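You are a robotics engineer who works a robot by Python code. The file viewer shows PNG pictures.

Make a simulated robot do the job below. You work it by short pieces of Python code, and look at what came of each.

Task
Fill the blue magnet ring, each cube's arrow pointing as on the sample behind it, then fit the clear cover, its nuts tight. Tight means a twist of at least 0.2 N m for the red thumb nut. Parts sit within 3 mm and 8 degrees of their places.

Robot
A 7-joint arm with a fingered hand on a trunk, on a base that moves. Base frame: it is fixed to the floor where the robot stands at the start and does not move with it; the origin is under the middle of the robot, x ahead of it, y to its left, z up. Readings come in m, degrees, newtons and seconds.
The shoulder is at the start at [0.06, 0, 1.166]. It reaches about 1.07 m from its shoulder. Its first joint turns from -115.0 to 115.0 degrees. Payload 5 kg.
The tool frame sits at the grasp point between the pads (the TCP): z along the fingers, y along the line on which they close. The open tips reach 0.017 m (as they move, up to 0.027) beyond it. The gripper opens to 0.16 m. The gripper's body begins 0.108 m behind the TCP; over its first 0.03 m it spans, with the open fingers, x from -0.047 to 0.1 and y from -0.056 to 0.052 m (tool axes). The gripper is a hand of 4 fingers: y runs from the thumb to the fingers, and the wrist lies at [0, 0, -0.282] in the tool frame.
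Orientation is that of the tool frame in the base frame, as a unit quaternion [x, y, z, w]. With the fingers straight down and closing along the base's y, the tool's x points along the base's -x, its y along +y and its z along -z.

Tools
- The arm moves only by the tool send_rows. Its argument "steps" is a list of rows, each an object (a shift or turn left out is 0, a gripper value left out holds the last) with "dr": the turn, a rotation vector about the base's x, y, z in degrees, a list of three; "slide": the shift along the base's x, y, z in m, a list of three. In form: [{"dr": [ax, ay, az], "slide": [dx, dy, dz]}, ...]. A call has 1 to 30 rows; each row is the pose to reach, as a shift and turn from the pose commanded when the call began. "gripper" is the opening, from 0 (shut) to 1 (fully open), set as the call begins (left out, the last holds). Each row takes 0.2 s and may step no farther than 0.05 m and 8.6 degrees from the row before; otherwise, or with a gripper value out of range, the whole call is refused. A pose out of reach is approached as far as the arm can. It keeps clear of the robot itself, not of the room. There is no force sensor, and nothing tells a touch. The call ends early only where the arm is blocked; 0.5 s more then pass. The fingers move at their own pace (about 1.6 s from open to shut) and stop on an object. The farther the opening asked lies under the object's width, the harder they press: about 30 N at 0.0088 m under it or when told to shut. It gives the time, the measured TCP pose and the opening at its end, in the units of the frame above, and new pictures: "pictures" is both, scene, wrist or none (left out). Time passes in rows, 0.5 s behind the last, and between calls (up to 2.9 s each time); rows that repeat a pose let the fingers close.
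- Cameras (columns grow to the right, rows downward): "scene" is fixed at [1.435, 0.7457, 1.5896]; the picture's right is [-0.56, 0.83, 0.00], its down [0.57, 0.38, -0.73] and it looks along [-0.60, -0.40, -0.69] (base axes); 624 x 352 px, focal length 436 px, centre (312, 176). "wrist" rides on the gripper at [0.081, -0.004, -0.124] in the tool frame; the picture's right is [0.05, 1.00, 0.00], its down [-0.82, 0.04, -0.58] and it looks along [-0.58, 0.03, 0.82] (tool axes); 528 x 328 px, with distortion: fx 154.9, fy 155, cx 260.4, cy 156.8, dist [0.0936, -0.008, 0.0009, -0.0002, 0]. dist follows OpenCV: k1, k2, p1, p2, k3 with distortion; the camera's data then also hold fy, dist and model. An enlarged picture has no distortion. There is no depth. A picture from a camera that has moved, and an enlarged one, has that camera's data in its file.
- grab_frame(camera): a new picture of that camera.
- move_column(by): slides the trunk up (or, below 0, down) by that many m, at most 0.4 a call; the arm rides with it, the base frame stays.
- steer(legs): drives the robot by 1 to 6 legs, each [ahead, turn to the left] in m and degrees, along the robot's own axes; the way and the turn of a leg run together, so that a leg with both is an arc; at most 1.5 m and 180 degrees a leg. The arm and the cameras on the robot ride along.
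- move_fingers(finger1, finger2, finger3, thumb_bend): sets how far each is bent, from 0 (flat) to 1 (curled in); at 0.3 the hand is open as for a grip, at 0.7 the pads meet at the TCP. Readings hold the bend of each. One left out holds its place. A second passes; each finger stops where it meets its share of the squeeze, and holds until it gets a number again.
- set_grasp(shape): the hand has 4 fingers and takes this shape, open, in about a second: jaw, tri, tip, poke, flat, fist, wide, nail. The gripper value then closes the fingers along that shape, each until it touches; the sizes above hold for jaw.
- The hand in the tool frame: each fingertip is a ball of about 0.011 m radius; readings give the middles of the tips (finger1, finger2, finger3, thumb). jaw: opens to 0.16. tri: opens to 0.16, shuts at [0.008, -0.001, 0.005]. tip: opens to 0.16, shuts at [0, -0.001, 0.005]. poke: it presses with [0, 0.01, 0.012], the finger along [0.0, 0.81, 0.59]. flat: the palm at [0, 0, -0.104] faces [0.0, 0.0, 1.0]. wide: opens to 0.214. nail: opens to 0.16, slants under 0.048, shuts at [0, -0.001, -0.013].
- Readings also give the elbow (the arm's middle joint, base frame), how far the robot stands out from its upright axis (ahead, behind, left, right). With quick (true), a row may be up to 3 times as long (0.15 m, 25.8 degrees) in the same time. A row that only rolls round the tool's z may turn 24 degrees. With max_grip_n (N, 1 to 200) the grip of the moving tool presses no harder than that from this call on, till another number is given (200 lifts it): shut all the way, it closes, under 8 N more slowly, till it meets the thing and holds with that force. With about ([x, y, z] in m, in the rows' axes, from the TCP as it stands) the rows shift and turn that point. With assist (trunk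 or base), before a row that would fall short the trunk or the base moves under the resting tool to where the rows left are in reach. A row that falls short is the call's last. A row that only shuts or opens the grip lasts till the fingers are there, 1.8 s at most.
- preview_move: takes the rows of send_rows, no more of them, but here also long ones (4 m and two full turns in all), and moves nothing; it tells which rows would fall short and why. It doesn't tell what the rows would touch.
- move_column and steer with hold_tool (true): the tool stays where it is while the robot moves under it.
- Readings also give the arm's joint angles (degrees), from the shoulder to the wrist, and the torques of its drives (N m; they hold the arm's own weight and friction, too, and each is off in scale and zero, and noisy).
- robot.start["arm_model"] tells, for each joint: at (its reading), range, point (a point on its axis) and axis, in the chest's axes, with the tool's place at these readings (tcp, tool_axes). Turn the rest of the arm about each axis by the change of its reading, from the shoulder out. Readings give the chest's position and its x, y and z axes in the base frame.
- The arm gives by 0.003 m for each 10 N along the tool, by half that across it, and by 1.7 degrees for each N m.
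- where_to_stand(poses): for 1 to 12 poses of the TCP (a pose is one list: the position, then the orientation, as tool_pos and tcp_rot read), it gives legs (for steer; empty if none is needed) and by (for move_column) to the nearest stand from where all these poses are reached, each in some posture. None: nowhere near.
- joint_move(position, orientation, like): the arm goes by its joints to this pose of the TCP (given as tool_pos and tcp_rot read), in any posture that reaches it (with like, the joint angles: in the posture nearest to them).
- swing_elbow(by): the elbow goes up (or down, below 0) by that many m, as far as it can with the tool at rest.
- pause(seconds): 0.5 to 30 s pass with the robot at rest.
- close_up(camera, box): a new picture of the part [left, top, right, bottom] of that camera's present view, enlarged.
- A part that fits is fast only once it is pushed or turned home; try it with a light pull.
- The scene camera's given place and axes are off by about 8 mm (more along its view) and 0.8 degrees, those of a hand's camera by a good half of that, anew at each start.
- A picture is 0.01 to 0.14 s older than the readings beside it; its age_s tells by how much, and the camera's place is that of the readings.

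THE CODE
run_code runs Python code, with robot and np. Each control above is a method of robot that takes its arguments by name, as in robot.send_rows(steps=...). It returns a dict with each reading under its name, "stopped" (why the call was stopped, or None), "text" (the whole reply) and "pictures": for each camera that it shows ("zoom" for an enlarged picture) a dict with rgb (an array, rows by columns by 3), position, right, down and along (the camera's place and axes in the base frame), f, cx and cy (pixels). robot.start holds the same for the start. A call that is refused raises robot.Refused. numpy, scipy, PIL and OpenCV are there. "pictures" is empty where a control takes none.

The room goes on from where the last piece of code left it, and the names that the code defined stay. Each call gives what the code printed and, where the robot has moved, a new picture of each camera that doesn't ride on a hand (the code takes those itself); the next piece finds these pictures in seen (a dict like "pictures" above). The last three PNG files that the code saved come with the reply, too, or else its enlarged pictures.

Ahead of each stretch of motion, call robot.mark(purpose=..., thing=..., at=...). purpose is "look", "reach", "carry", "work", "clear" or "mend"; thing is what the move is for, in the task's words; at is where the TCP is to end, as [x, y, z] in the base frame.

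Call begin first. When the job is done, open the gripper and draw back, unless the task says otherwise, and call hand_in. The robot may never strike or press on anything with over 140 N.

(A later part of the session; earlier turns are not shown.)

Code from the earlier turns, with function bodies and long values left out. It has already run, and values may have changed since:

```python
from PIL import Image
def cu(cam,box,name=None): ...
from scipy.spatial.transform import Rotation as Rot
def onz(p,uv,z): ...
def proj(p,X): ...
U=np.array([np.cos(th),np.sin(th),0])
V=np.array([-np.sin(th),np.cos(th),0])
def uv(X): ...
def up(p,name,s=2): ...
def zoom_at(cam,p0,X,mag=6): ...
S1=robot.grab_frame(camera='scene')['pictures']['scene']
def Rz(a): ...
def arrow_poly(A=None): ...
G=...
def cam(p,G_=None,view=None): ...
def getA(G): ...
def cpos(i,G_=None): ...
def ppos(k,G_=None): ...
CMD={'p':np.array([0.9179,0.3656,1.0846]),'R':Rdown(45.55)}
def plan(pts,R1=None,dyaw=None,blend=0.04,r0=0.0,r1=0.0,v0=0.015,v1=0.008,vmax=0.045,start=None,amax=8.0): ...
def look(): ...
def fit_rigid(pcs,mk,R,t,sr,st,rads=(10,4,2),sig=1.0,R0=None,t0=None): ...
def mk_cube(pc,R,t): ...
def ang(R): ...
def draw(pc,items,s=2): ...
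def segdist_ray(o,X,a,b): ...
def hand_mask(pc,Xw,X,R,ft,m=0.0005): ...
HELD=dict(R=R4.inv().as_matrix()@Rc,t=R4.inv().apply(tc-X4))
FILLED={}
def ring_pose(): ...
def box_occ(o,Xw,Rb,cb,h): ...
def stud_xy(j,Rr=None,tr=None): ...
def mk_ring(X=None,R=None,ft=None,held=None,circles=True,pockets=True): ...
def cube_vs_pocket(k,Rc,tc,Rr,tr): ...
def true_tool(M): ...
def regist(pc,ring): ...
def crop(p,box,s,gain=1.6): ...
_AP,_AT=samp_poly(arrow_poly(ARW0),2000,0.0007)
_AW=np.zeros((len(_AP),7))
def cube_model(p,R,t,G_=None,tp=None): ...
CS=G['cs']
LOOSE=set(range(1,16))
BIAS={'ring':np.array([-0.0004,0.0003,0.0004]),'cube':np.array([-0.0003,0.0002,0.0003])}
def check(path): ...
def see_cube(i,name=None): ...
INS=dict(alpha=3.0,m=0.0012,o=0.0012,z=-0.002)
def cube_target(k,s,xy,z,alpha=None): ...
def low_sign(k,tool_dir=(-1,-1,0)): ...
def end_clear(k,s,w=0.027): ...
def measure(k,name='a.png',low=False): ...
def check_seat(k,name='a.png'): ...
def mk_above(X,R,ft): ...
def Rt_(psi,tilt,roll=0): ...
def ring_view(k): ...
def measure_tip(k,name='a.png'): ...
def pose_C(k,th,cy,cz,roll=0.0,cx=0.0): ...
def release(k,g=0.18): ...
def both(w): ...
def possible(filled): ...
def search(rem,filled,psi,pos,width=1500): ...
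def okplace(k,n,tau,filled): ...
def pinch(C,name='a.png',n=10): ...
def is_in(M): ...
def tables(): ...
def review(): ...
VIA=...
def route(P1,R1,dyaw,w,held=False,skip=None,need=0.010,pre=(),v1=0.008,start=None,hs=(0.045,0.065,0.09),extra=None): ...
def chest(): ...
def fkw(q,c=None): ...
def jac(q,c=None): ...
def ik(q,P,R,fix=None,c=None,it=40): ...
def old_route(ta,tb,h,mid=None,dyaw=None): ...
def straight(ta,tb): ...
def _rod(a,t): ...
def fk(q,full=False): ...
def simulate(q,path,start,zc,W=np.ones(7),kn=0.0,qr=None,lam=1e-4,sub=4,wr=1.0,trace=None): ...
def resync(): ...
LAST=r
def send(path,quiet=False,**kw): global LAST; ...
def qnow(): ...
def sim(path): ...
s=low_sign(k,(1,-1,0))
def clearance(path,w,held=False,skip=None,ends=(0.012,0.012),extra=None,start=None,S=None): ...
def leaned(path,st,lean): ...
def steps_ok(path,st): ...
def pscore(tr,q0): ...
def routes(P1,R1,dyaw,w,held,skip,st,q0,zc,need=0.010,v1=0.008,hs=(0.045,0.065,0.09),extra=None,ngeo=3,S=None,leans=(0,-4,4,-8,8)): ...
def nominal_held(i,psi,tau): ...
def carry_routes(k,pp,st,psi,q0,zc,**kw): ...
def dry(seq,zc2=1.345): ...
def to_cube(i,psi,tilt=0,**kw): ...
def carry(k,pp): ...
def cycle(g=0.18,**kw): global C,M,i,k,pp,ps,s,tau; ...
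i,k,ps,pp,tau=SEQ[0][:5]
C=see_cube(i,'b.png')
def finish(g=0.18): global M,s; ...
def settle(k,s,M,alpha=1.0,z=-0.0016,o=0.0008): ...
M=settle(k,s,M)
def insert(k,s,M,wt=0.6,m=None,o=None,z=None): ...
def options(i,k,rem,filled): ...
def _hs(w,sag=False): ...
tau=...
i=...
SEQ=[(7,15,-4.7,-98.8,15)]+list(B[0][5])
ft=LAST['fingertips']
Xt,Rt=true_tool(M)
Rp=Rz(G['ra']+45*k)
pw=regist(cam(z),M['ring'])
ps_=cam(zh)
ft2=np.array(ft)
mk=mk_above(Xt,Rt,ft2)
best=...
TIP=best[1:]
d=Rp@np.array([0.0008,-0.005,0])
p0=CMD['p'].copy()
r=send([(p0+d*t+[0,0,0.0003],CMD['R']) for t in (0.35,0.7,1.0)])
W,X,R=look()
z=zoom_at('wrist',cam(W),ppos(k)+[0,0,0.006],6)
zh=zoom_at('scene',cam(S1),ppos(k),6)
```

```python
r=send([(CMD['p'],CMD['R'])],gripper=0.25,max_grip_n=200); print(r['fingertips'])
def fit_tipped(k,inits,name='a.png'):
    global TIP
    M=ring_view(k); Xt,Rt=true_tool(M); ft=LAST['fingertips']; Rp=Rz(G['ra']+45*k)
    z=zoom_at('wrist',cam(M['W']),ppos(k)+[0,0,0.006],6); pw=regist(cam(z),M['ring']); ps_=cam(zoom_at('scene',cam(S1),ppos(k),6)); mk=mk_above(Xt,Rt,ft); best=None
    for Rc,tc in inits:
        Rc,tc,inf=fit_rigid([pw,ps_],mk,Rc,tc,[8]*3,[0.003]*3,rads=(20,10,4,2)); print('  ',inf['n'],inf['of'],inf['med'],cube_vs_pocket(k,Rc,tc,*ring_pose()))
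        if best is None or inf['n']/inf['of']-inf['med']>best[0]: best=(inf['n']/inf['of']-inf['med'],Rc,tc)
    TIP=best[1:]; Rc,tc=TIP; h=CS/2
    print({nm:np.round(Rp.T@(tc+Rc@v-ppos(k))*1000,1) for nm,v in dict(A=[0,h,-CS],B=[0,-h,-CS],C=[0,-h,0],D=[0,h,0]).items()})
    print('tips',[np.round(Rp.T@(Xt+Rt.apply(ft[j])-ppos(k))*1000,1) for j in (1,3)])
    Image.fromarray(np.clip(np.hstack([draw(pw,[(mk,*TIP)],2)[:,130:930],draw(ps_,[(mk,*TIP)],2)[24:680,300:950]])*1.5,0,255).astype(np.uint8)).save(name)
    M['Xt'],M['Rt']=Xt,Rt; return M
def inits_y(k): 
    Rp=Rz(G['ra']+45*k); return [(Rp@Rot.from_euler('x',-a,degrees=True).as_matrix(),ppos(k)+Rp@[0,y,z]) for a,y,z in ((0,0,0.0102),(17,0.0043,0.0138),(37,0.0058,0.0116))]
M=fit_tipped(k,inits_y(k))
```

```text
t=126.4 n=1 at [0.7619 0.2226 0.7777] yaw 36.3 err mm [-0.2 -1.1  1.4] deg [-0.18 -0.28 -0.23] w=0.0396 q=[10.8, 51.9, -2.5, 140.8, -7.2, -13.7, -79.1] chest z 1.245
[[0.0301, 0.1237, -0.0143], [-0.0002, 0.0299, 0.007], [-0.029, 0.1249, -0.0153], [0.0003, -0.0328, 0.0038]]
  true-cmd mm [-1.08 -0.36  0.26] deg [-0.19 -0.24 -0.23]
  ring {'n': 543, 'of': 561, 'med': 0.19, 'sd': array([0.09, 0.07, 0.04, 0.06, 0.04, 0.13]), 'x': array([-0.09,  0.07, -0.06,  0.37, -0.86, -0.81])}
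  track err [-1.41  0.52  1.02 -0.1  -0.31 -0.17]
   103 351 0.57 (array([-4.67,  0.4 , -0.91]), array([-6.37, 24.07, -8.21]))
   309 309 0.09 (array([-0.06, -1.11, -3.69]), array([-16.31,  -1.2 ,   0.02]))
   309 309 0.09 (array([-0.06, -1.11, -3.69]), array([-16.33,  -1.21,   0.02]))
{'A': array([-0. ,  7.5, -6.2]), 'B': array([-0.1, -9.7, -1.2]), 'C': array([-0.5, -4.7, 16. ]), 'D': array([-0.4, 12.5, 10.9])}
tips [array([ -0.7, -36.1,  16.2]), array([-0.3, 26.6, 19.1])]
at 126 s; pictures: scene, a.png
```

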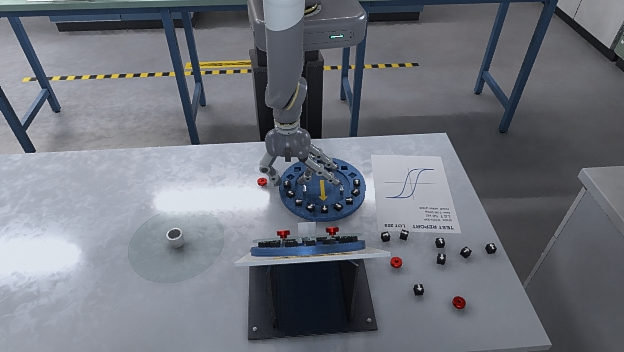

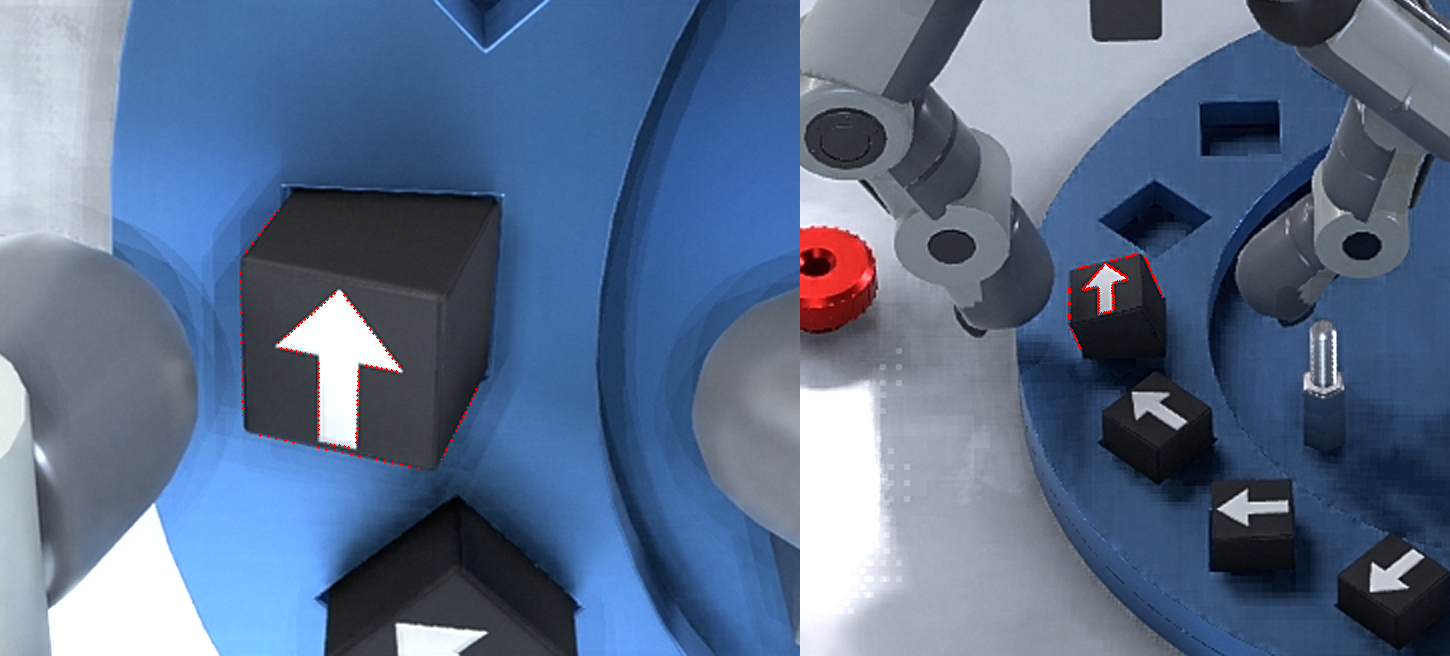

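```python
t0=Rp.T@(M['Xt']+M['Rt'].apply(LAST['fingertips'][3])-ppos(k))*1000; p0=CMD['p'].copy()
path=[(p0+Rp@(np.array([0,y,z])-t0)/1000,CMD['R']) for y,z in ((27.5,15),(25,13.4),(22,14.6),(19.3,16.0),(19.0,16.0),(23.5,16.5))]
print(clearance(path,0.040,ends=(0,0)))
r=send(path); print(r['fingertips']); M=fit_tipped(k,inits_y(k))
```

```text
(-0.0046, 'stud0', 4)
t=128.0 n=6 at [0.7598 0.2249 0.7752] yaw 36.3 err mm [-0.9  1.   0. ] deg [-0.1  -0.13 -0.23] w=0.0401 q=[11.0, 52.7, -1.6, 140.5, -3.7, -14.1, -82.0] chest z 1.2455
[[0.0306, 0.1248, -0.0148], [-0.0002, 0.0299, 0.007], [-0.029, 0.1249, -0.0153], [0.0003, -0.0328, 0.0038]]
  true-cmd mm [-1.44  0.99  0.75] deg [-0.18 -0.27 -0.22]
  ring {'n': 499, 'of': 524, 'med': 0.2, 'sd': array([0.09, 0.07, 0.04, 0.06, 0.04, 0.14]), 'x': array([-0.12,  0.02, -0.04,  0.68, -0.52,  0.43])}
  track err [-2.08  1.5   0.2  -0.07 -0.29 -0.18]
   288 288 0.15 (array([-0.25, -0.41, -7.63]), array([-0.14,  0.05,  0.22]))
   286 288 0.16 (array([-0.24, -0.44, -7.63]), array([-0.26,  0.04,  0.25]))
   70 246 0.17 (array([-7.41, -2.09, -3.66]), array([-28.41,  33.53,   8.46]))
{'A': array([-0.3,  8.5, -7.7]), 'B': array([-0.2, -9.3, -7.6]), 'C': array([-0.2, -9.3, 10.3]), 'D': array([-0.3,  8.6, 10.2])}
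tips [array([ -0.5, -40.4,  12.8]), array([-0. , 22.3, 15.7])]
at 128 s; pictures: scene, a.png
```

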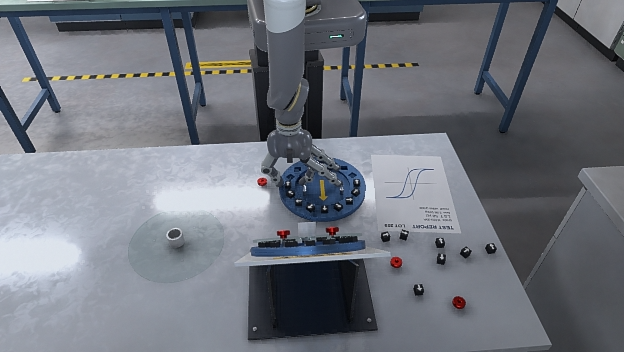

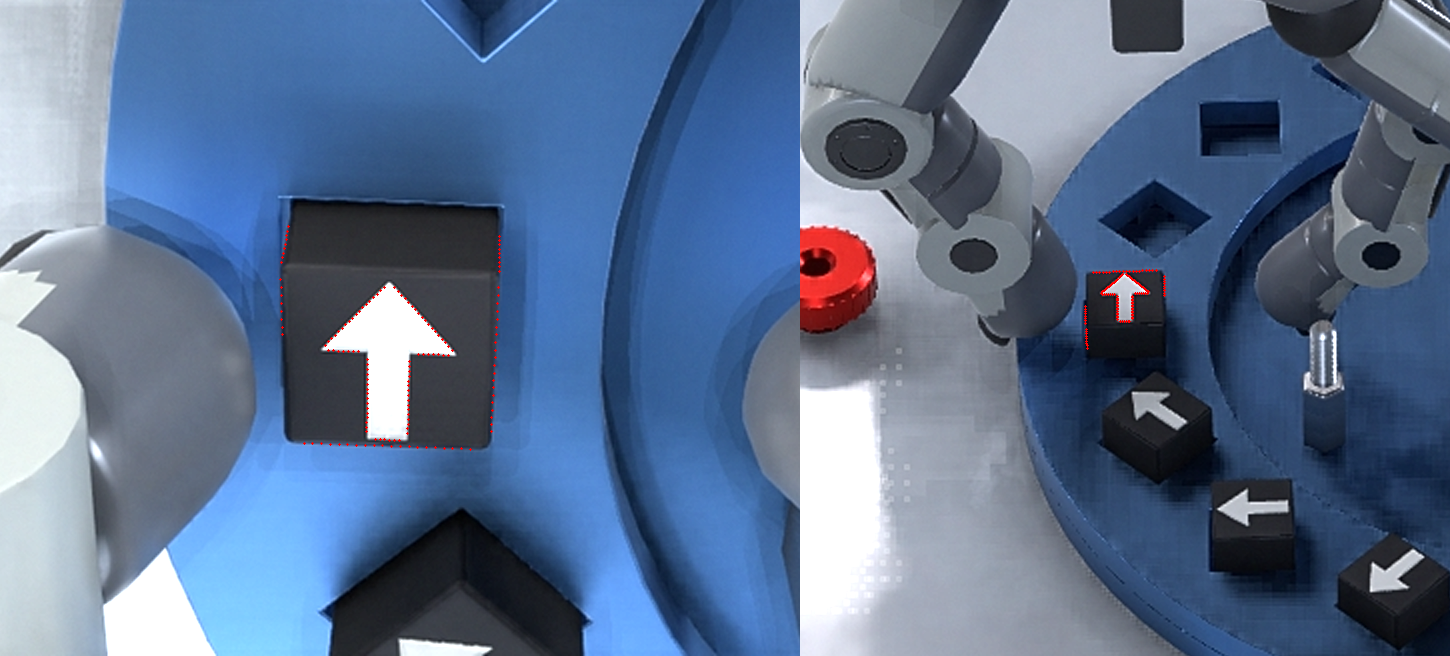

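```python
FILLED[12]=0; TOPZ=0.005; INS.update(o=0.0011)
robot.mark(purpose='clear',thing='magnet cube in its pocket',at=[float(v) for v in CMD['p']+[0,0,0.1]])
r=robot.move_column(by=0.1); LAST=r; print(r['text']); pc_=resync(); print(pc_-CMD['p'])
def scene_ring(name=None):
    X=np.array(LAST['tool_pos']); R=Rot.from_quat(LAST['tcp_rot']); zs=[cam(cu('scene',b)) for b in ([270,150,374,208.6],[270,172,374,230.6])]
    mk=mk_ring(X,R,LAST['fingertips'])
    Rr,tr,inf=fit_rigid(zs,mk,*ring_pose(),[0.01,0.01,2],[0.003,0.003,0.00001],rads=(6,3,2)); print('  ring by scene camera',inf)
    if name: Image.fromarray(draw(zs[1],[(mk,Rr,tr)])).save(name)
    return Rr,tr
scene_ring('a.png')
```

```text
time: 129.7
tool_pos: [0.7593, 0.2248, 0.8757]
tcp_rot: [-0.31, 0.951, -0.001, -0.01]
width: 0.0401
shape: tip
bend: [0.01, 0.6, 0.01, 0.6]
fingertips: [[0.0306, 0.1248, -0.0148], [-0.0002, 0.0299, 0.007], [-0.029, 0.1249, -0.0153], [0.0003, -0.0328, 0.0038]]
joint angles: [11.2, 52.7, -1.5, 140.5, -2.8, -14.0, -83.0]
joint torques: [2.58, -23.01, 1.13, 3.0, -0.4, 0.26, -0.27]
elbow: [0.8023, 0.2638, 1.5468]
trunk travel left (down, up): [-0.955, 0.035]
robot x, y, heading: [0.4877, 0.0307, 45.3]
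stands out: [0.461, 0.302, 0.345, 0.345]
chest position: [0.485, 0.0331, 1.346]
chest axes: [[0.7003, 0.7138, 0.0], [-0.7138, 0.7003, -0.0001], [-0.0001, 0.0001, 1.0]]
[[0.7596 0.2263 0.8753]
 [0.759  0.2256 0.8755]
 [0.76   0.2264 0.8749]
 [0.7594 0.2256 0.8756]]
[-0.0003  0.001   0.1001]
  ring by scene camera {'n': 904, 'of': 915, 'med': 0.16, 'sd': array([0.01, 0.01, 0.03, 0.04, 0.03, 0.01]), 'x': array([ 0.  ,  0.  ,  0.01, -0.12, -0.04,  0.  ])}
at 130 s; pictures: scene, a.png
```

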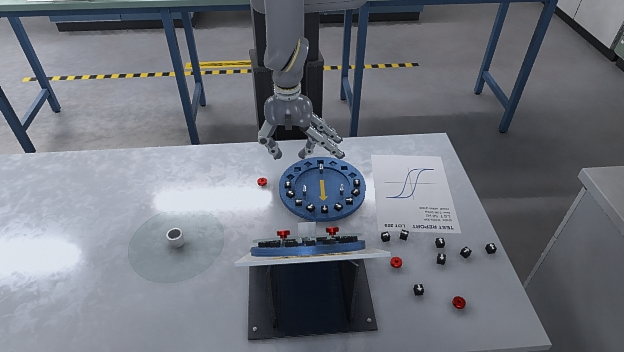

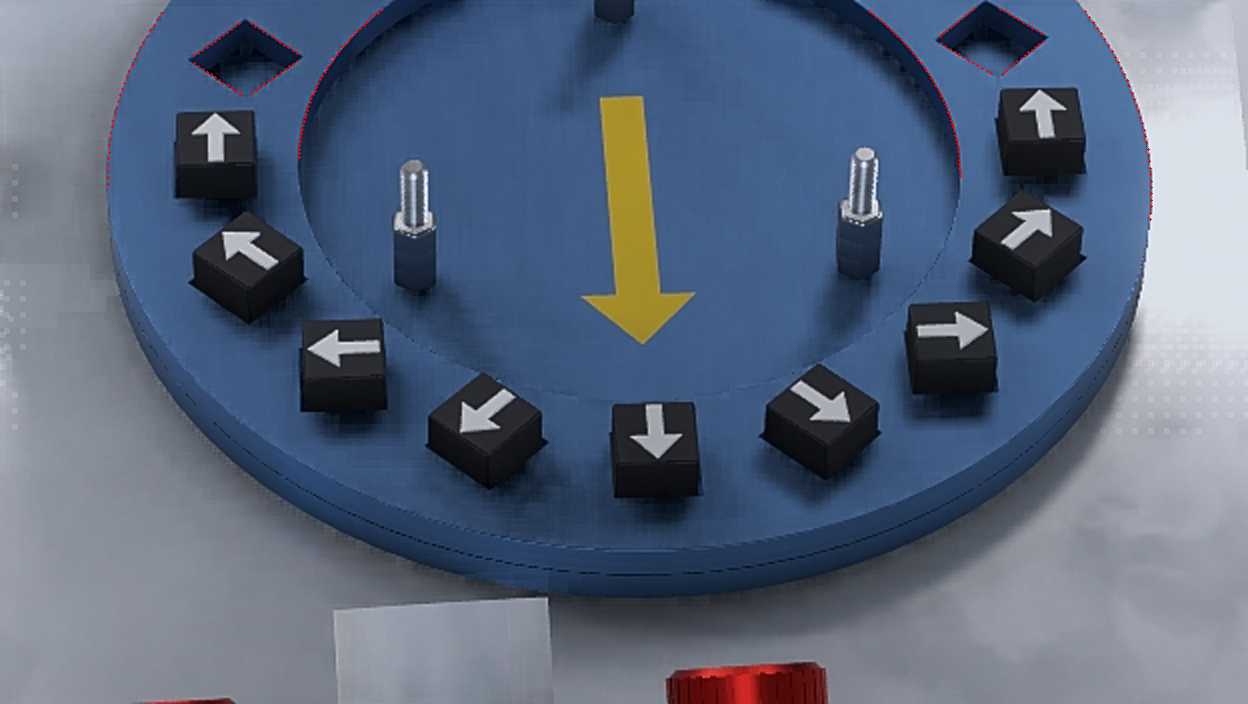

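```python
CMD['p']=pc_.copy()
def routes(P1,R1,dyaw,w,held,skip,st,q0,zc,need=0.010,v1=0.008,hs=(0.045,0.065,0.09),extra=None,ngeo=3,S=None,leans=(0,-4,4,-8,8)):
    cand=[]; high=st['p'][2]>0.83
    for h in hs:
        z=min(max(st['p'][2],P1[2],0.765)+h,0.77+h+0.01)
        a=st['p'] if high else np.r_[st['p'][:2],max(z,st['p'][2]+0.004)]; b=np.r_[P1[:2],max(z-0.005,P1[2]+0.02)]; L=np.linalg.norm(b-a)
        for mid in [None]+[(a+b)/2-U*sd_ for sd_ in (0.04,0.08)]+[U*u_+V*v_+[0,0,(a[2]+b[2])/2] for u_,v_ in VIA]:
            md=[] if mid is None else [mid]; LL=L if mid is None else np.linalg.norm(mid-a)+np.linalg.norm(mid-b)
            if LL>L+0.2: continue
            for f0,f1 in ((0,0),(0.35,0),(0,0.35),(0.6,0),(0,0.6)):
                if abs(dyaw)<15 and f0+f1>0: continue
                cand.append((max(LL/0.045,abs(dyaw)/7.5+(f0+f1)*LL/0.045)+LL*15+h*60+f0+f1,a,md,b,L,(h,None if mid is None else tuple(map(float,uv(mid)[:2].round(2))),f0,f1)))
    cand.sort(key=lambda c:c[0]); out=[]; ng=0
    def clear_ok(path):
        c=clearance(path,w,held,skip,extra=extra,start=st,S=S)
        return c,c[0]>=need or (c[0]>0.0015 and (c[2]<=1 or c[2]>=len(path)-2) and clearance(path,w,held,skip,ends=(0.03,0.03),extra=extra,start=st,S=S)[0]>=need*0.8)
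    for cost,a,md,b,L,d in cand:
        pre=[] if high else [a]
        base=plan(pre+md+[b,P1],R1,dyaw,blend=[0.022]*len(pre)+[0.08]*len(md)+[0.022],r0=min(0.02,(a[2]-st['p'][2])*0.6)+d[2]*L,r1=0.02+d[3]*L,v1=v1,start=st,amax=7.6)
        if not clear_ok(base)[1]: continue
        ng+=1
        for lean in leans:
            path=leaned(base,st,lean); c,ok=clear_ok(path)
            if not ok or not steps_ok(path,st): continue
            tr=[]; simulate(q0,path,(st['p'],st['R']),zc,sub=3,trace=tr); ps_,bad=pscore(tr,q0)
            out.append(dict(cost=cost*0.5+ps_+abs(lean)*0.12,path=path,q=tr[-1],c=c,d=d,lean=lean,bad=bad))
        if ng>=ngeo and (min(o['bad'] for o in out)==0 if out else False) or ng>=10: break
    out.sort(key=lambda o:o['cost']); return out
def thumb_over():
    """how far the thumb's middle stands above the cube's top edge on its side (m)"""
    ft=np.array(LAST['fingertips'][3]); c=HELD['R'].T@(ft-HELD['t']); return c[2]
def finish(g=0.18):
    global s,M
    s=carry(k,pp); M=measure(k,'b.png'); ov=thumb_over(); print('  thumb over edge mm',round(ov*1000,1))
    assert np.abs(M['e'][:2]+s*INS['m']*1000).max()<4 and M['ci']['med']<0.3 and M['ri']['med']<0.4
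    zn=max(-0.002,min(-0.0012,INS['z']-end_clear(k,s).get('ring',0)/1000-0.0008))
    M=insert(k,s,M,wt=0.6,z=zn,o=0.0012 if ov<0.0015 else 0.0007)
    if not is_in(M) or M['ci']['n']<0.7*M['ci']['of']: print('NOT IN'); return False
    return release(k,g)
def cycle(g=0.18,**kw):
    global i,k,ps,pp,tau,C
    i,k,ps,pp,tau=SEQ[0][:5]; print('cube',i,'-> pocket',k)
    to_cube(i,ps,tau,**kw); SEQ.pop(0); C=see_cube(i); pinch(C); return finish(g)
print(BIAS,SEQ); BIAS['ring']=np.array([-0.0004,0.0,0.0002])
print(cycle(gripper=0.18))
```

```text
{'ring': array([0.    , 0.    , 0.0002]), 'cube': array([-0.0001, -0.0003, -0.0004])} [(6, 8, 19.9, 36.2, 0, 12, 12), (4, 9, 101.0, 81.2, 0, 12, 12), (10, 11, -19.5, -8.8, 0, 12, 7), (3, 7, -41.3, -188.8, 0, 12, 12), (13, 10, -52.1, 36.2, 0, 12, 12), (8, 6, 41.8, 126.2, 0, 12, 12), (5, 5, 37.6, 81.2, 0, 12, 12)]
cube 6 -> pocket 8
  route 15 [-27.  81.  -7.  69.   9.  34. -62.] (0.045, None, 0, 0) 0 (0.0173, 'table', 13)
t=133.2 n=15 at [0.7553 0.6589 0.7634] yaw 19.9 err mm [-0.9 -0.4 -1.9] deg [-0.11 -0.14  0.02] w=0.0292 q=[-27.0, 81.2, -6.9, 69.2, 7.7, 33.7, -61.1] chest z 1.3433
  true-cmd mm [-0.83 -0.19 -1.66] deg [-0.12 -0.25 -0.03]
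  cube 6 in tool (array([ 0.06, -0.18,  3.73]), array([0.18, 0.16, 0.12])) 208 208 0.12 vs map [ 0.09 -0.78  0.1  -0.01]
t=134.7 n=1 at [0.7553 0.6589 0.7634] yaw 19.9 err mm [-1.  -0.1 -2.3] deg [ 0.02 -0.23  0.02] w=0.0148 q=[-27.0, 81.2, -6.9, 69.2, 7.7, 33.6, -61.1] chest z 1.3433
  tips [[0.0304, 0.1131, -0.0051], [-0.0001, 0.016, 0.0057], [-0.0299, 0.1125, -0.0051], [0.0, -0.0197, 0.0037]]
  true-cmd mm [-1.03  0.11 -2.03] deg [-0.08 -0.25 -0.01]
  held (array([-0.05, -1.66,  2.87]), array([ 0.47,  0.14, -0.09])) 157 157 0.13 [ 0.28  0.07 -0.21  0.61 -1.38  0.81]
  route 15 [  1.  74.   4. 139.   6. -37. -69.] (0.045, None, 0, 0) 0 (-1, -1, 0) (0.0144, 'table', 0) {'ring': -2.9}
t=138.1 n=15 at [0.6301 0.2396 0.7814] yaw 36.1 err mm [-0.4 -0.3  0.4] deg [-0.1  -0.39 -0.2 ] w=0.0142 q=[-0.6, 74.9, 3.0, 139.0, 6.2, -37.2, -66.8] chest z 1.347
  true-cmd mm [-1.16 -0.82 -1.93] deg [-0.14 -0.48 -0.02]
  cube 153 157 0.14 [-0.52 -0.45 -0.05  0.17 -0.03 -0.3 ] | ring 87 87 0.1 [ 0.01 -0.03  0.01  0.38 -1.41 -1.28] [0.1  0.11 0.23 0.36]
  bottom vs pocket mm [-1.71  2.09  3.88] deg [ 1.92  2.66 -0.1 ]
  track err [-1.54  0.62 -0.6  -0.15 -0.45 -0.04]
  thumb over edge mm -1.2
t=139.4 n=5 at [0.633  0.2389 0.7753] yaw 36.3 err mm [ 0.1 -0.4  0.7] deg [-0.11 -0.36 -0.08] w=0.0141 q=[-2.3, 76.1, 2.6, 138.9, 8.9, -40.3, -66.1] chest z 1.347
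  true-cmd mm [-0.19 -0.05  0.72] deg [-0.11 -0.4  -0.16]
  cube 117 120 0.15 [-0.44  0.13 -0.02 -0.26  0.45 -0.03] | ring 109 110 0.16 [ 0.01  0.02 -0.04  1.55 -0.35  0.35] [0.1  0.12 0.24 0.37]
  bottom vs pocket mm [ 0.42 -0.39 -1.29] deg [ 0.69  1.39 -0.16]
  track err [-1.71  0.25  0.35 -0.11 -0.41 -0.13]
t=140.9 n=1 at [0.633  0.2389 0.7753] yaw 36.3 err mm [0.2 0.  1. ] deg [-0.22 -0.4   0.03] w=0.0341 q=[-2.4, 76.0, 2.6, 138.9, 9.0, -40.1, -66.2] chest z 1.347
  tips [[0.0302, 0.1245, -0.0142], [0.0002, 0.0246, 0.006], [-0.0298, 0.1238, -0.0135], [-0.0004, -0.031, 0.0042]]
  true-cmd mm [-1.03 -0.39  0.84] deg [-0.22 -0.43 -0.05]
  seated 8 [ 0.21 -0.18 -7.64] [ 0.11 -0.29  0.22] 256 256 0.16
True
at 141 s; pictures: scene, b.png, a.png
```

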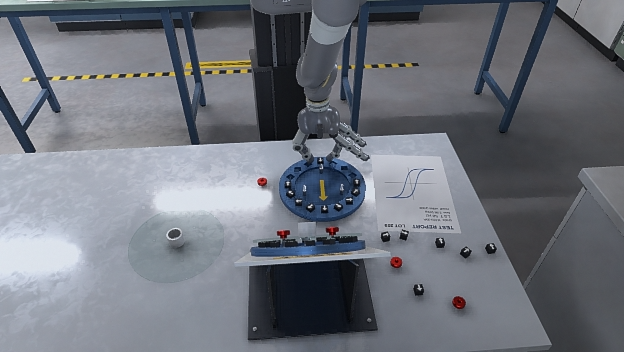

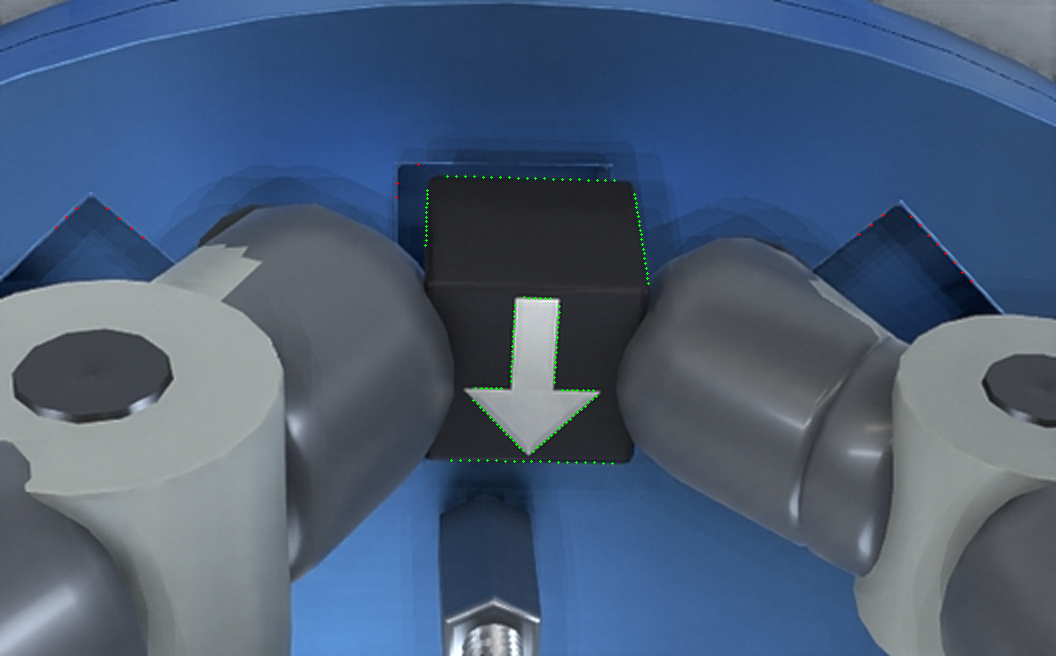

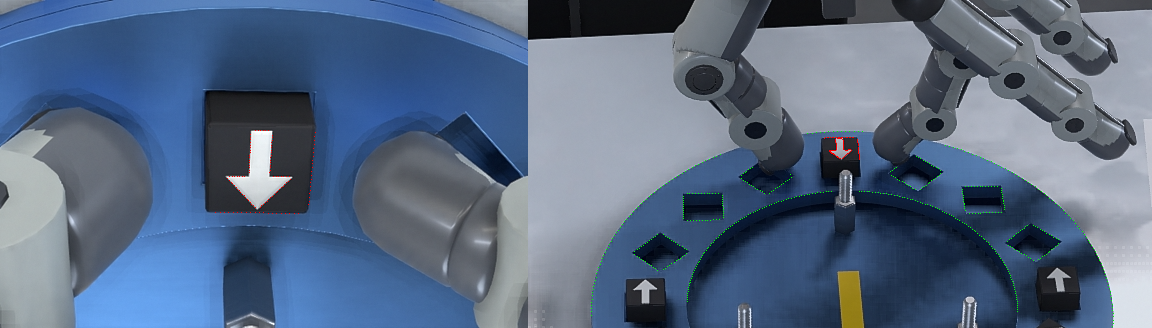

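```python
SEAT={}
def scene_seat(k):
    X=np.array(LAST['tool_pos']); R=Rot.from_quat(LAST['tcp_rot']); ft=LAST['fingertips']; ps_=cam(zoom_at('scene',cam(S1),ppos(k),6))
    def mk(pc,Rc,tc):
        P,T,N,pol,kind=cube_model(pc,Rc,tc); Xw=P@Rc.T+tc; ok=hand_mask(pc,Xw,X,R,ft,0.003)&(kind<3)&(Xw[:,2]>G['rz']+0.002); return P[ok],T[ok],N[ok],pol[ok]
    Rc,tc=Rz(G['ra']+45*k),ppos(k)+[0,0,0.01023]
    if len(mk(ps_,Rc,tc)[0])<80: return None
    Rc,tc,inf=fit_rigid([ps_],mk,Rc,tc,[0.02,0.02,2],[0.0006,0.0006,0.00002],rads=(4,2)); SEAT[k]=(Rz(G['ra']).T@Rc,Rz(G['ra']).T@(tc-ring_pose()[1]))
    return cube_vs_pocket(k,Rc,tc,*ring_pose()),inf['n'],inf['of'],inf['med']
for j in sorted(FILLED): print(j,scene_seat(j))
_mk_ring=mk_ring
def mk_ring(X=None,R=None,ft=None,held=None,circles=True,pockets=True):
    base=_mk_ring(X,R,ft,held,circles,pockets)
    def mk(pc,Rr,tr):
        P,T,N,pol=base(pc,Rr,tr)
        if not SEAT or not pockets: return P,T,N,pol
        o=np.array(pc['position']); A=(_AW@arrow_poly(getA(G))+[0,0,G['Az']])[::2]; At=_AT[::2]; An=np.c_[At[:,1],-At[:,0],0*At[:,0]]
        P2=np.vstack([A@Rs.T+ts for Rs,ts in SEAT.values()]); T2=np.vstack([At@Rs.T for Rs,ts in SEAT.values()]); N2=np.vstack([An@Rs.T for Rs,ts in SEAT.values()])
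        Xw=P2@Rr.T+tr; q=proj(pc,Xw); H,W=pc['rgb'].shape[:2]; ok=((Xw-o)@np.array(pc['along'])>0.02)&(q[:,0]>4)&(q[:,0]<W-5)&(q[:,1]>4)&(q[:,1]<H-5)
        if X is not None: ok&=hand_mask(pc,Xw,X,R,ft,0.002)
        if held is not None: ok&=~box_occ(o,Xw,held[0],held[1]-held[0][:,2]*CS/2,CS/2+0.0008)
        for j in range(3): s_=stud_xy(j,Rr,tr); ok&=segdist_ray(o,Xw,s_+[0,0,-0.008],s_+[0,0,0.026])>0.005
        return np.r_[P,P2[ok]],np.r_[T,T2[ok]],np.r_[N,N2[ok]],np.r_[pol,-np.ones(ok.sum())]
    return mk
_release=release
def release(k,g=0.18):
    ok=_release(k,g)
    if ok: scene_seat(k)
    return ok
BIAS['cube']=np.array([-0.0001,-0.0003,-0.0012]); BIAS['ring']=np.array([-0.0009,0.0002,0.0]); TOPZ=0.0052
print(cycle(g=0.155))
```

```text
0 ((array([-0.18, -0.29, -7.64]), array([0.  , 0.  , 0.37])), 142, 146, 0.13)
1 ((array([ 0.06, -0.07, -7.64]), array([-0.  , -0.  , -0.56])), 146, 146, 0.07)
2 ((array([-0.24, -0.1 , -7.64]), array([-0.  , -0.  ,  0.17])), 146, 146, 0.08)
3 ((array([-0.32,  0.37, -7.64]), array([ 0.  , -0.  , -0.15])), 135, 146, 0.08)
4 ((array([ 0.17,  0.16, -7.64]), array([-0., -0., -0.])), 127, 146, 0.1)
8 ((array([ 0.13, -0.05, -7.64]), array([0.  , 0.  , 0.38])), 146, 146, 0.1)
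12 ((array([-0.25, -0.29, -7.64]), array([ 0.  , -0.  , -0.29])), 146, 146, 0.11)
13 ((array([ 0.05, -0.2 , -7.64]), array([-0. , -0. ,  0.3])), 132, 146, 0.07)
14 ((array([-0.14,  0.16, -7.64]), array([0.  , 0.  , 0.29])), 157, 166, 0.15)
15 ((array([ 0.31, -0.32, -7.64]), array([-0.  ,  0.  , -0.12])), 144, 146, 0.08)
cube 4 -> pocket 9
  route 14 [ -12.   75.   10.   90.  -30.   21. -112.] (0.045, (0.82, -0.08), 0, 0) 0 (0.0127, 'ring', 0)
t=144.2 n=14 at [0.7375 0.5548 0.7644] yaw -259.0 err mm [ 0.8 -0.2 -2.6] deg [ 0.29 -0.26 -0.25] w=0.03 q=[-12.1, 75.1, 9.2, 89.9, -30.0, 20.5, -111.9] chest z 1.3465
  true-cmd mm [ 0.15 -0.65 -1.12] deg [ 0.33 -0.11 -0.16]
  cube 4 in tool (array([-0.99,  1.37,  4.87]), array([0.12, 0.26, 0.11])) 208 208 0.09 vs map [-0.05 -1.45  0.36  0.47]
t=145.7 n=1 at [0.7375 0.5548 0.7644] yaw -259.0 err mm [ 0.8 -0.2 -3. ] deg [ 0.29 -0.26 -0.25] w=0.014 q=[-12.1, 75.1, 9.2, 90.0, -30.0, 20.3, -111.8] chest z 1.3464
  tips [[0.0301, 0.1131, -0.0047], [0.0, 0.0173, 0.0057], [-0.0299, 0.112, -0.0044], [0.0002, -0.0196, 0.0045]]
  true-cmd mm [ 0.11 -0.64 -1.56] deg [ 0.38 -0.13 -0.17]
  held (array([-1.07, -0.26,  3.66]), array([0.46, 0.42, 0.  ])) 158 158 0.1 [-0.22  0.31 -0.1   1.63  0.38  1.16]
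  route 13 [ -4.  76.  -7. 140.  -9. -44. -95.] (0.045, None, 0, 0) 0 (1, -1, 0) (0.0138, 'stud1', 9) {'ring': -2.3, 'k8': 2.8}
t=148.8 n=13 at [0.6587 0.2123 0.7822] yaw 81.3 err mm [ 0.6  0.2 -1.4] deg [ 0.34 -0.48 -0.02] w=0.0 q=[-3.9, 76.1, -7.1, 140.0, -8.5, -45.0, -95.6] chest z 1.3461
  true-cmd mm [ 0.75 -0.55 -0.23] deg [ 0.23 -0.29 -0.03]
  cube 8 26 0.16 [ 0.31 -0.33  0.04  0.74  0.57  0.08] | ring 512 541 0.22 [-0.13 -0.03 -0.09  0.54 -1.46 -0.28] [0.04 0.08 0.09 0.1 ]
  bottom vs pocket mm [ 3.09 -0.54  4.98] deg [ 2.53 -3.75  0.14]
  track err [ 0.35  0.77 -0.12  0.36 -0.26  0.06]
  thumb over edge mm -0.2
t=150.3 n=5 at [0.6586 0.2095 0.7754] yaw 81.2 err mm [-1.2 -0.1 -1.3] deg [ 0.16 -0.25  0.02] w=0.0 q=[-6.5, 76.4, -6.5, 139.7, -5.0, -43.0, -96.4] chest z 1.3429
  true-cmd mm [-1.39  0.45  0.7 ] deg [ 0.24 -0.29 -0.06]
Traceback (most recent call last):
  File "code79", line 8, in insert
    send(path); return measure(k,low=True)
                       ~~~~~~~^^^^^^^^^^^^
  File "code47", line 49, in measure
    Rc,tc,inf=fit_rigid([cam(z)],mkh,Rc,tc,[3 if low else 1.5]*3,[0.001,0.001,0.0002 if low else 0.0005],rads=(10,4,2))
              ~~~~~~~~~^^^^^^^^^^^^^^^^^^^^^^^^^^^^^^^^^^^^^^^^^^^^^^^^^^^^^^^^^^^^^^^^^^^^^^^^^^^^^^^^^^^^^^^^^^^^^^^^
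  File "code25", line 13, in fit_rigid
    q,n,ok,b=find_edges(pc,P@R.T+t,T@R.T,N@R.T,pol,rad); E.append((pc,P[ok],q[ok],n[ok],len(P)))
             ~~~~~~~~~~^^^^^^^^^^^^^^^^^^^^^^^^^^^^^^^^
  File "code14", line 20, in find_edges
    q=proj(p,X); t=proj(p,X+T*1e-4)-q; t/=np.linalg.norm(t,axis=1)[:,None]
                                          ~~~~~~~~~~~~~~^^^^^^^^^^
numpy.exceptions.AxisError: axis 1 is out of bounds for array of dimension 1
at 150 s; pictures: scene, a.png, b.png
```

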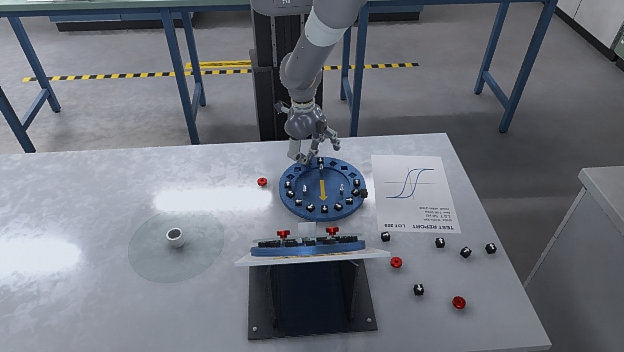

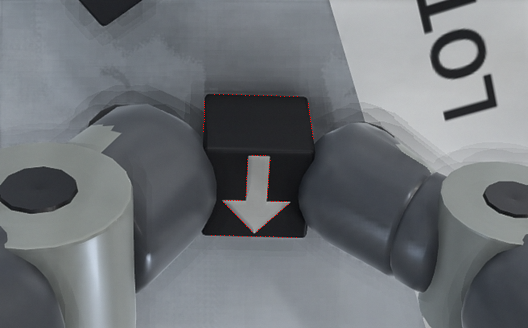

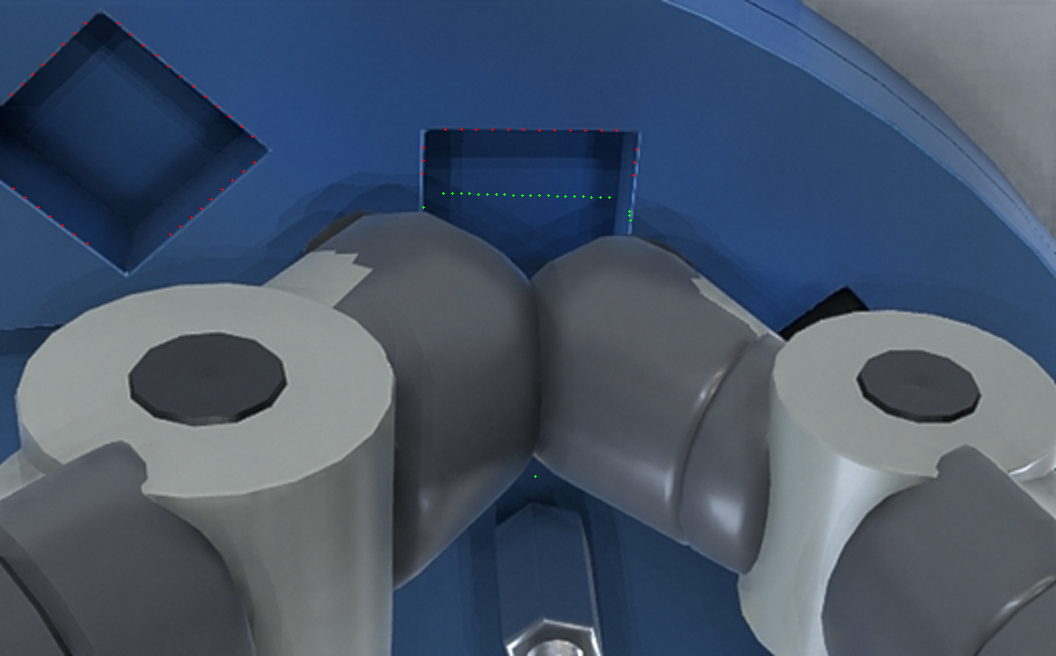

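```python
zh=cu('scene',[325,165,405,210]); up(zh,'a.png')
zh2=cu('scene',[350,200,454,280]); up(zh2,'b.png')
print(LAST['fingertips'])
```

```text
[[0.0307, 0.0938, 0.0034], [0.0003, 0.007, 0.0062], [-0.03, 0.0944, 0.0041], [0.0001, -0.0111, 0.0035]]
at 150 s; pictures: a.png, b.png
```

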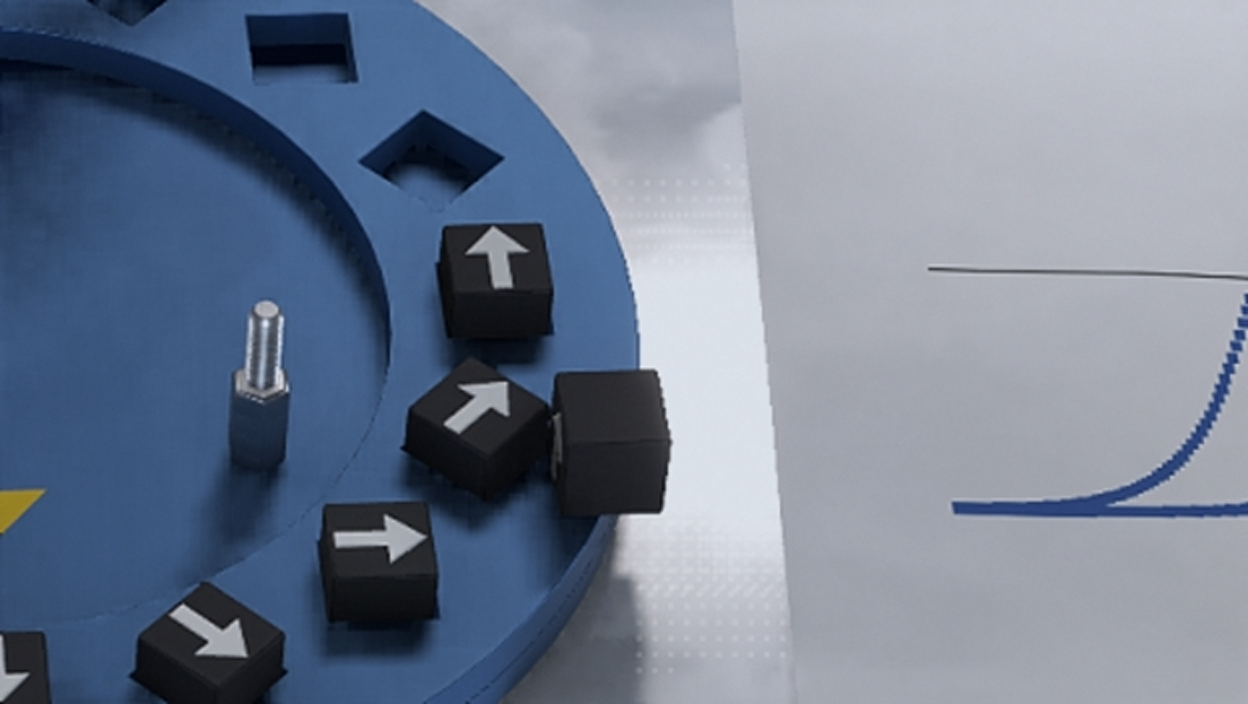

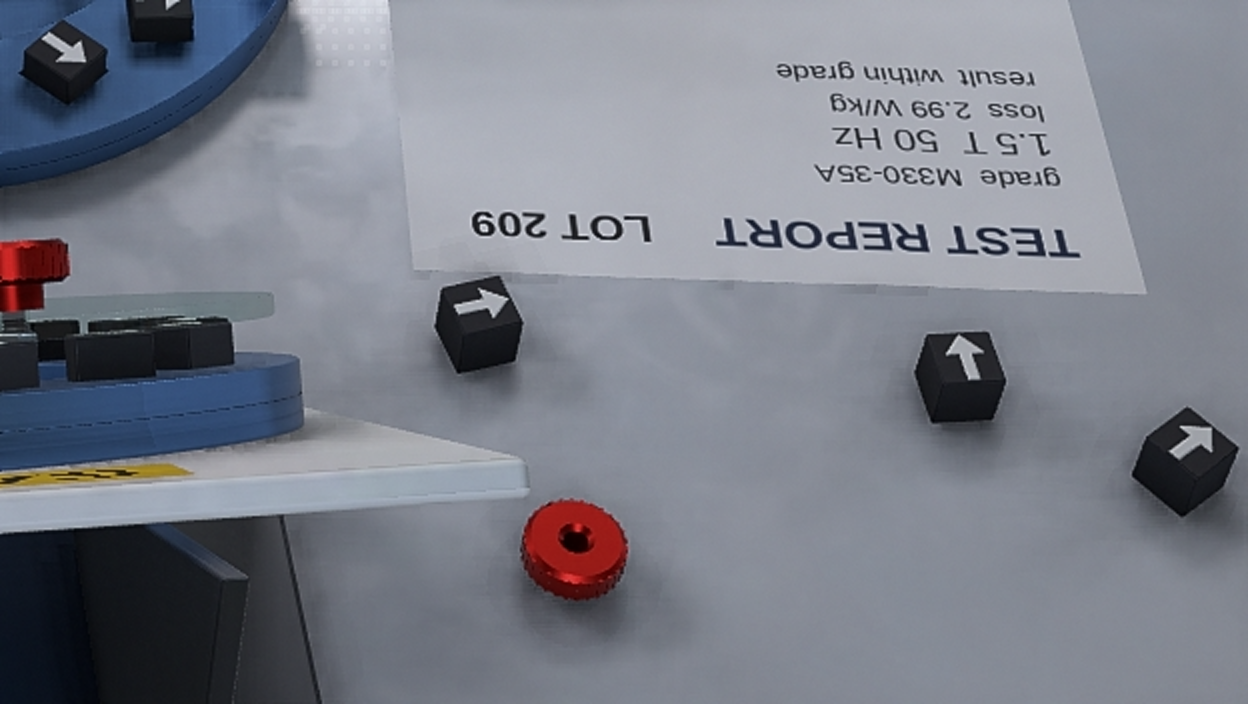

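```python
Rr,tr=ring_pose()
zd=zoom_at('scene',cam(S1),tr+Rr@[0.036,0.11,0.009],6); pd_=cam(zd)
def mk_sil(pc,Rc,tc):
    P,T,N,pol,kind=cube_model(pc,Rc,tc); m=(kind>0)&~((kind==2)&(P[:,1]<0)); return P[m],T[m],N[m],pol[m]
t0=onz(pd_,proj(cam(zh),onz(cam(zh),(612/2,405/2),G['rz']+CS)) if False else proj(pd_,onz(cam(zh),(612/2,405/2),G['rz']+CS)),G['rz']+CS)
Rd_,td_,inf=fit_rigid([pd_],mk_sil,Rr,t0,[0.5,0.5,5],[0.002,0.002,0.0003],rads=(6,3,2)); print(inf,Rr.T@(td_-tr)*1000,ang(Rd_)-G['ra'])
im=draw(pd_,[(mk_sil,Rd_,td_)],8)[1000:1800,2050:2950]; Image.fromarray(np.clip(im*2.0,0,255).astype(np.uint8)).save('a.png')
for j in (2,3,4): print(j,scene_seat(j))
for j in sorted(LOOSE):
    z=cam(zoom_at('scene',cam(S1),cpos(j),6)); print(j,fit_rigid([z],mk_cube,Rz(G[f'a{j}']),cpos(j),[0.02,0.02,3],[0.002,0.002,0.00002],rads=(6,2))[2]['x'])
```

```text
{'n': 87, 'of': 100, 'med': 0.12, 'sd': array([0.44, 0.48, 0.83, 0.3 , 0.15, 0.3 ]), 'x': array([ 0.14,  0.09,  0.3 ,  0.06, -0.07, -0.  ])} [ 44.8018 108.3632  17.8655] 0.29510391449620954
2 ((array([-0.24, -0.1 , -7.64]), array([-0.  , -0.  ,  0.17])), 146, 146, 0.08)
3 ((array([-0.32,  0.37, -7.64]), array([-0.  , -0.  , -0.13])), 131, 146, 0.09)
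4 ((array([ 0.18,  0.15, -7.64]), array([-0.  , -0.  , -0.14])), 146, 146, 0.08)
3 [ 0.    0.   -0.06  0.02 -0.03 -0.  ]
5 [ 0.    0.   -0.1   0.01  0.01 -0.  ]
8 [ 0.   -0.    0.05  0.02 -0.    0.  ]
10 [ 0.    0.    0.02 -0.02 -0.   -0.  ]
13 [ 0.    0.   -0.05 -0.01  0.   -0.  ]
at 150 s; pictures: a.png
```

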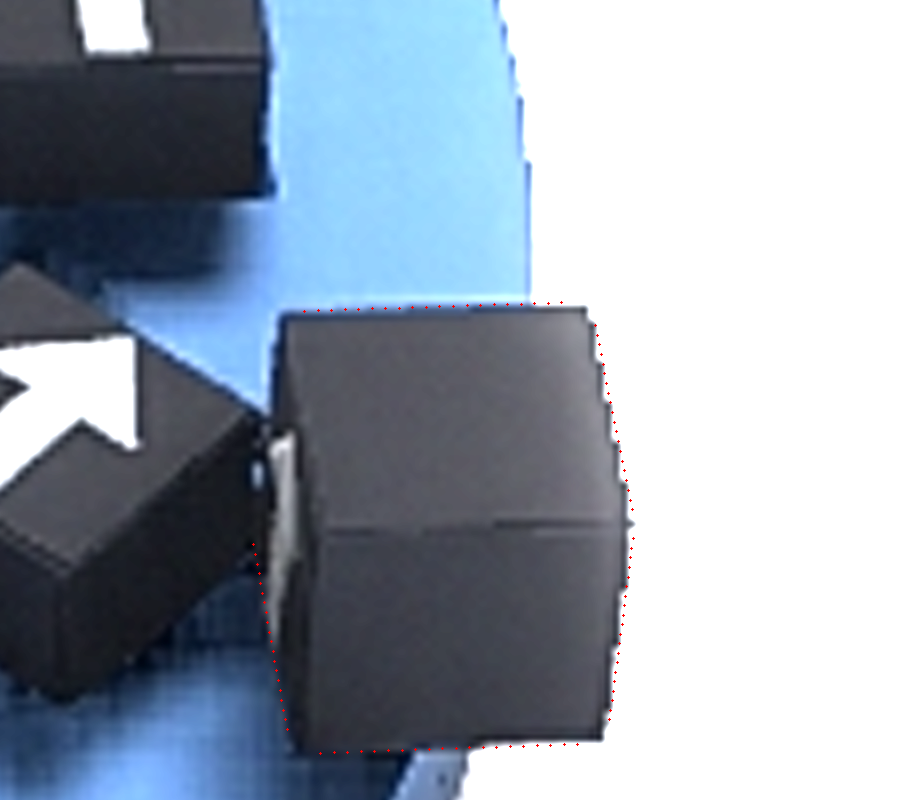

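```python
import inspect
print(Rd_,td_)
W,X,R=look(); up(W,'a.png',2)
S=robot.grab_frame(camera='scene')['pictures']['scene']; up(S,'b.png',2)
z=zoom_at('scene',cam(S1),td_,6); up(z,'c.png',2)
```

```text
[[ 0.8041 -0.5945  0.0016]
 [ 0.5945  0.8041 -0.0024]
 [ 0.0001  0.0029  1.    ]] [0.6798 0.4082 0.7736]
  true-cmd mm [-1.39  0.45  0.7 ] deg [ 0.24 -0.29 -0.06]
at 150 s; pictures: a.png, b.png, c.png
```

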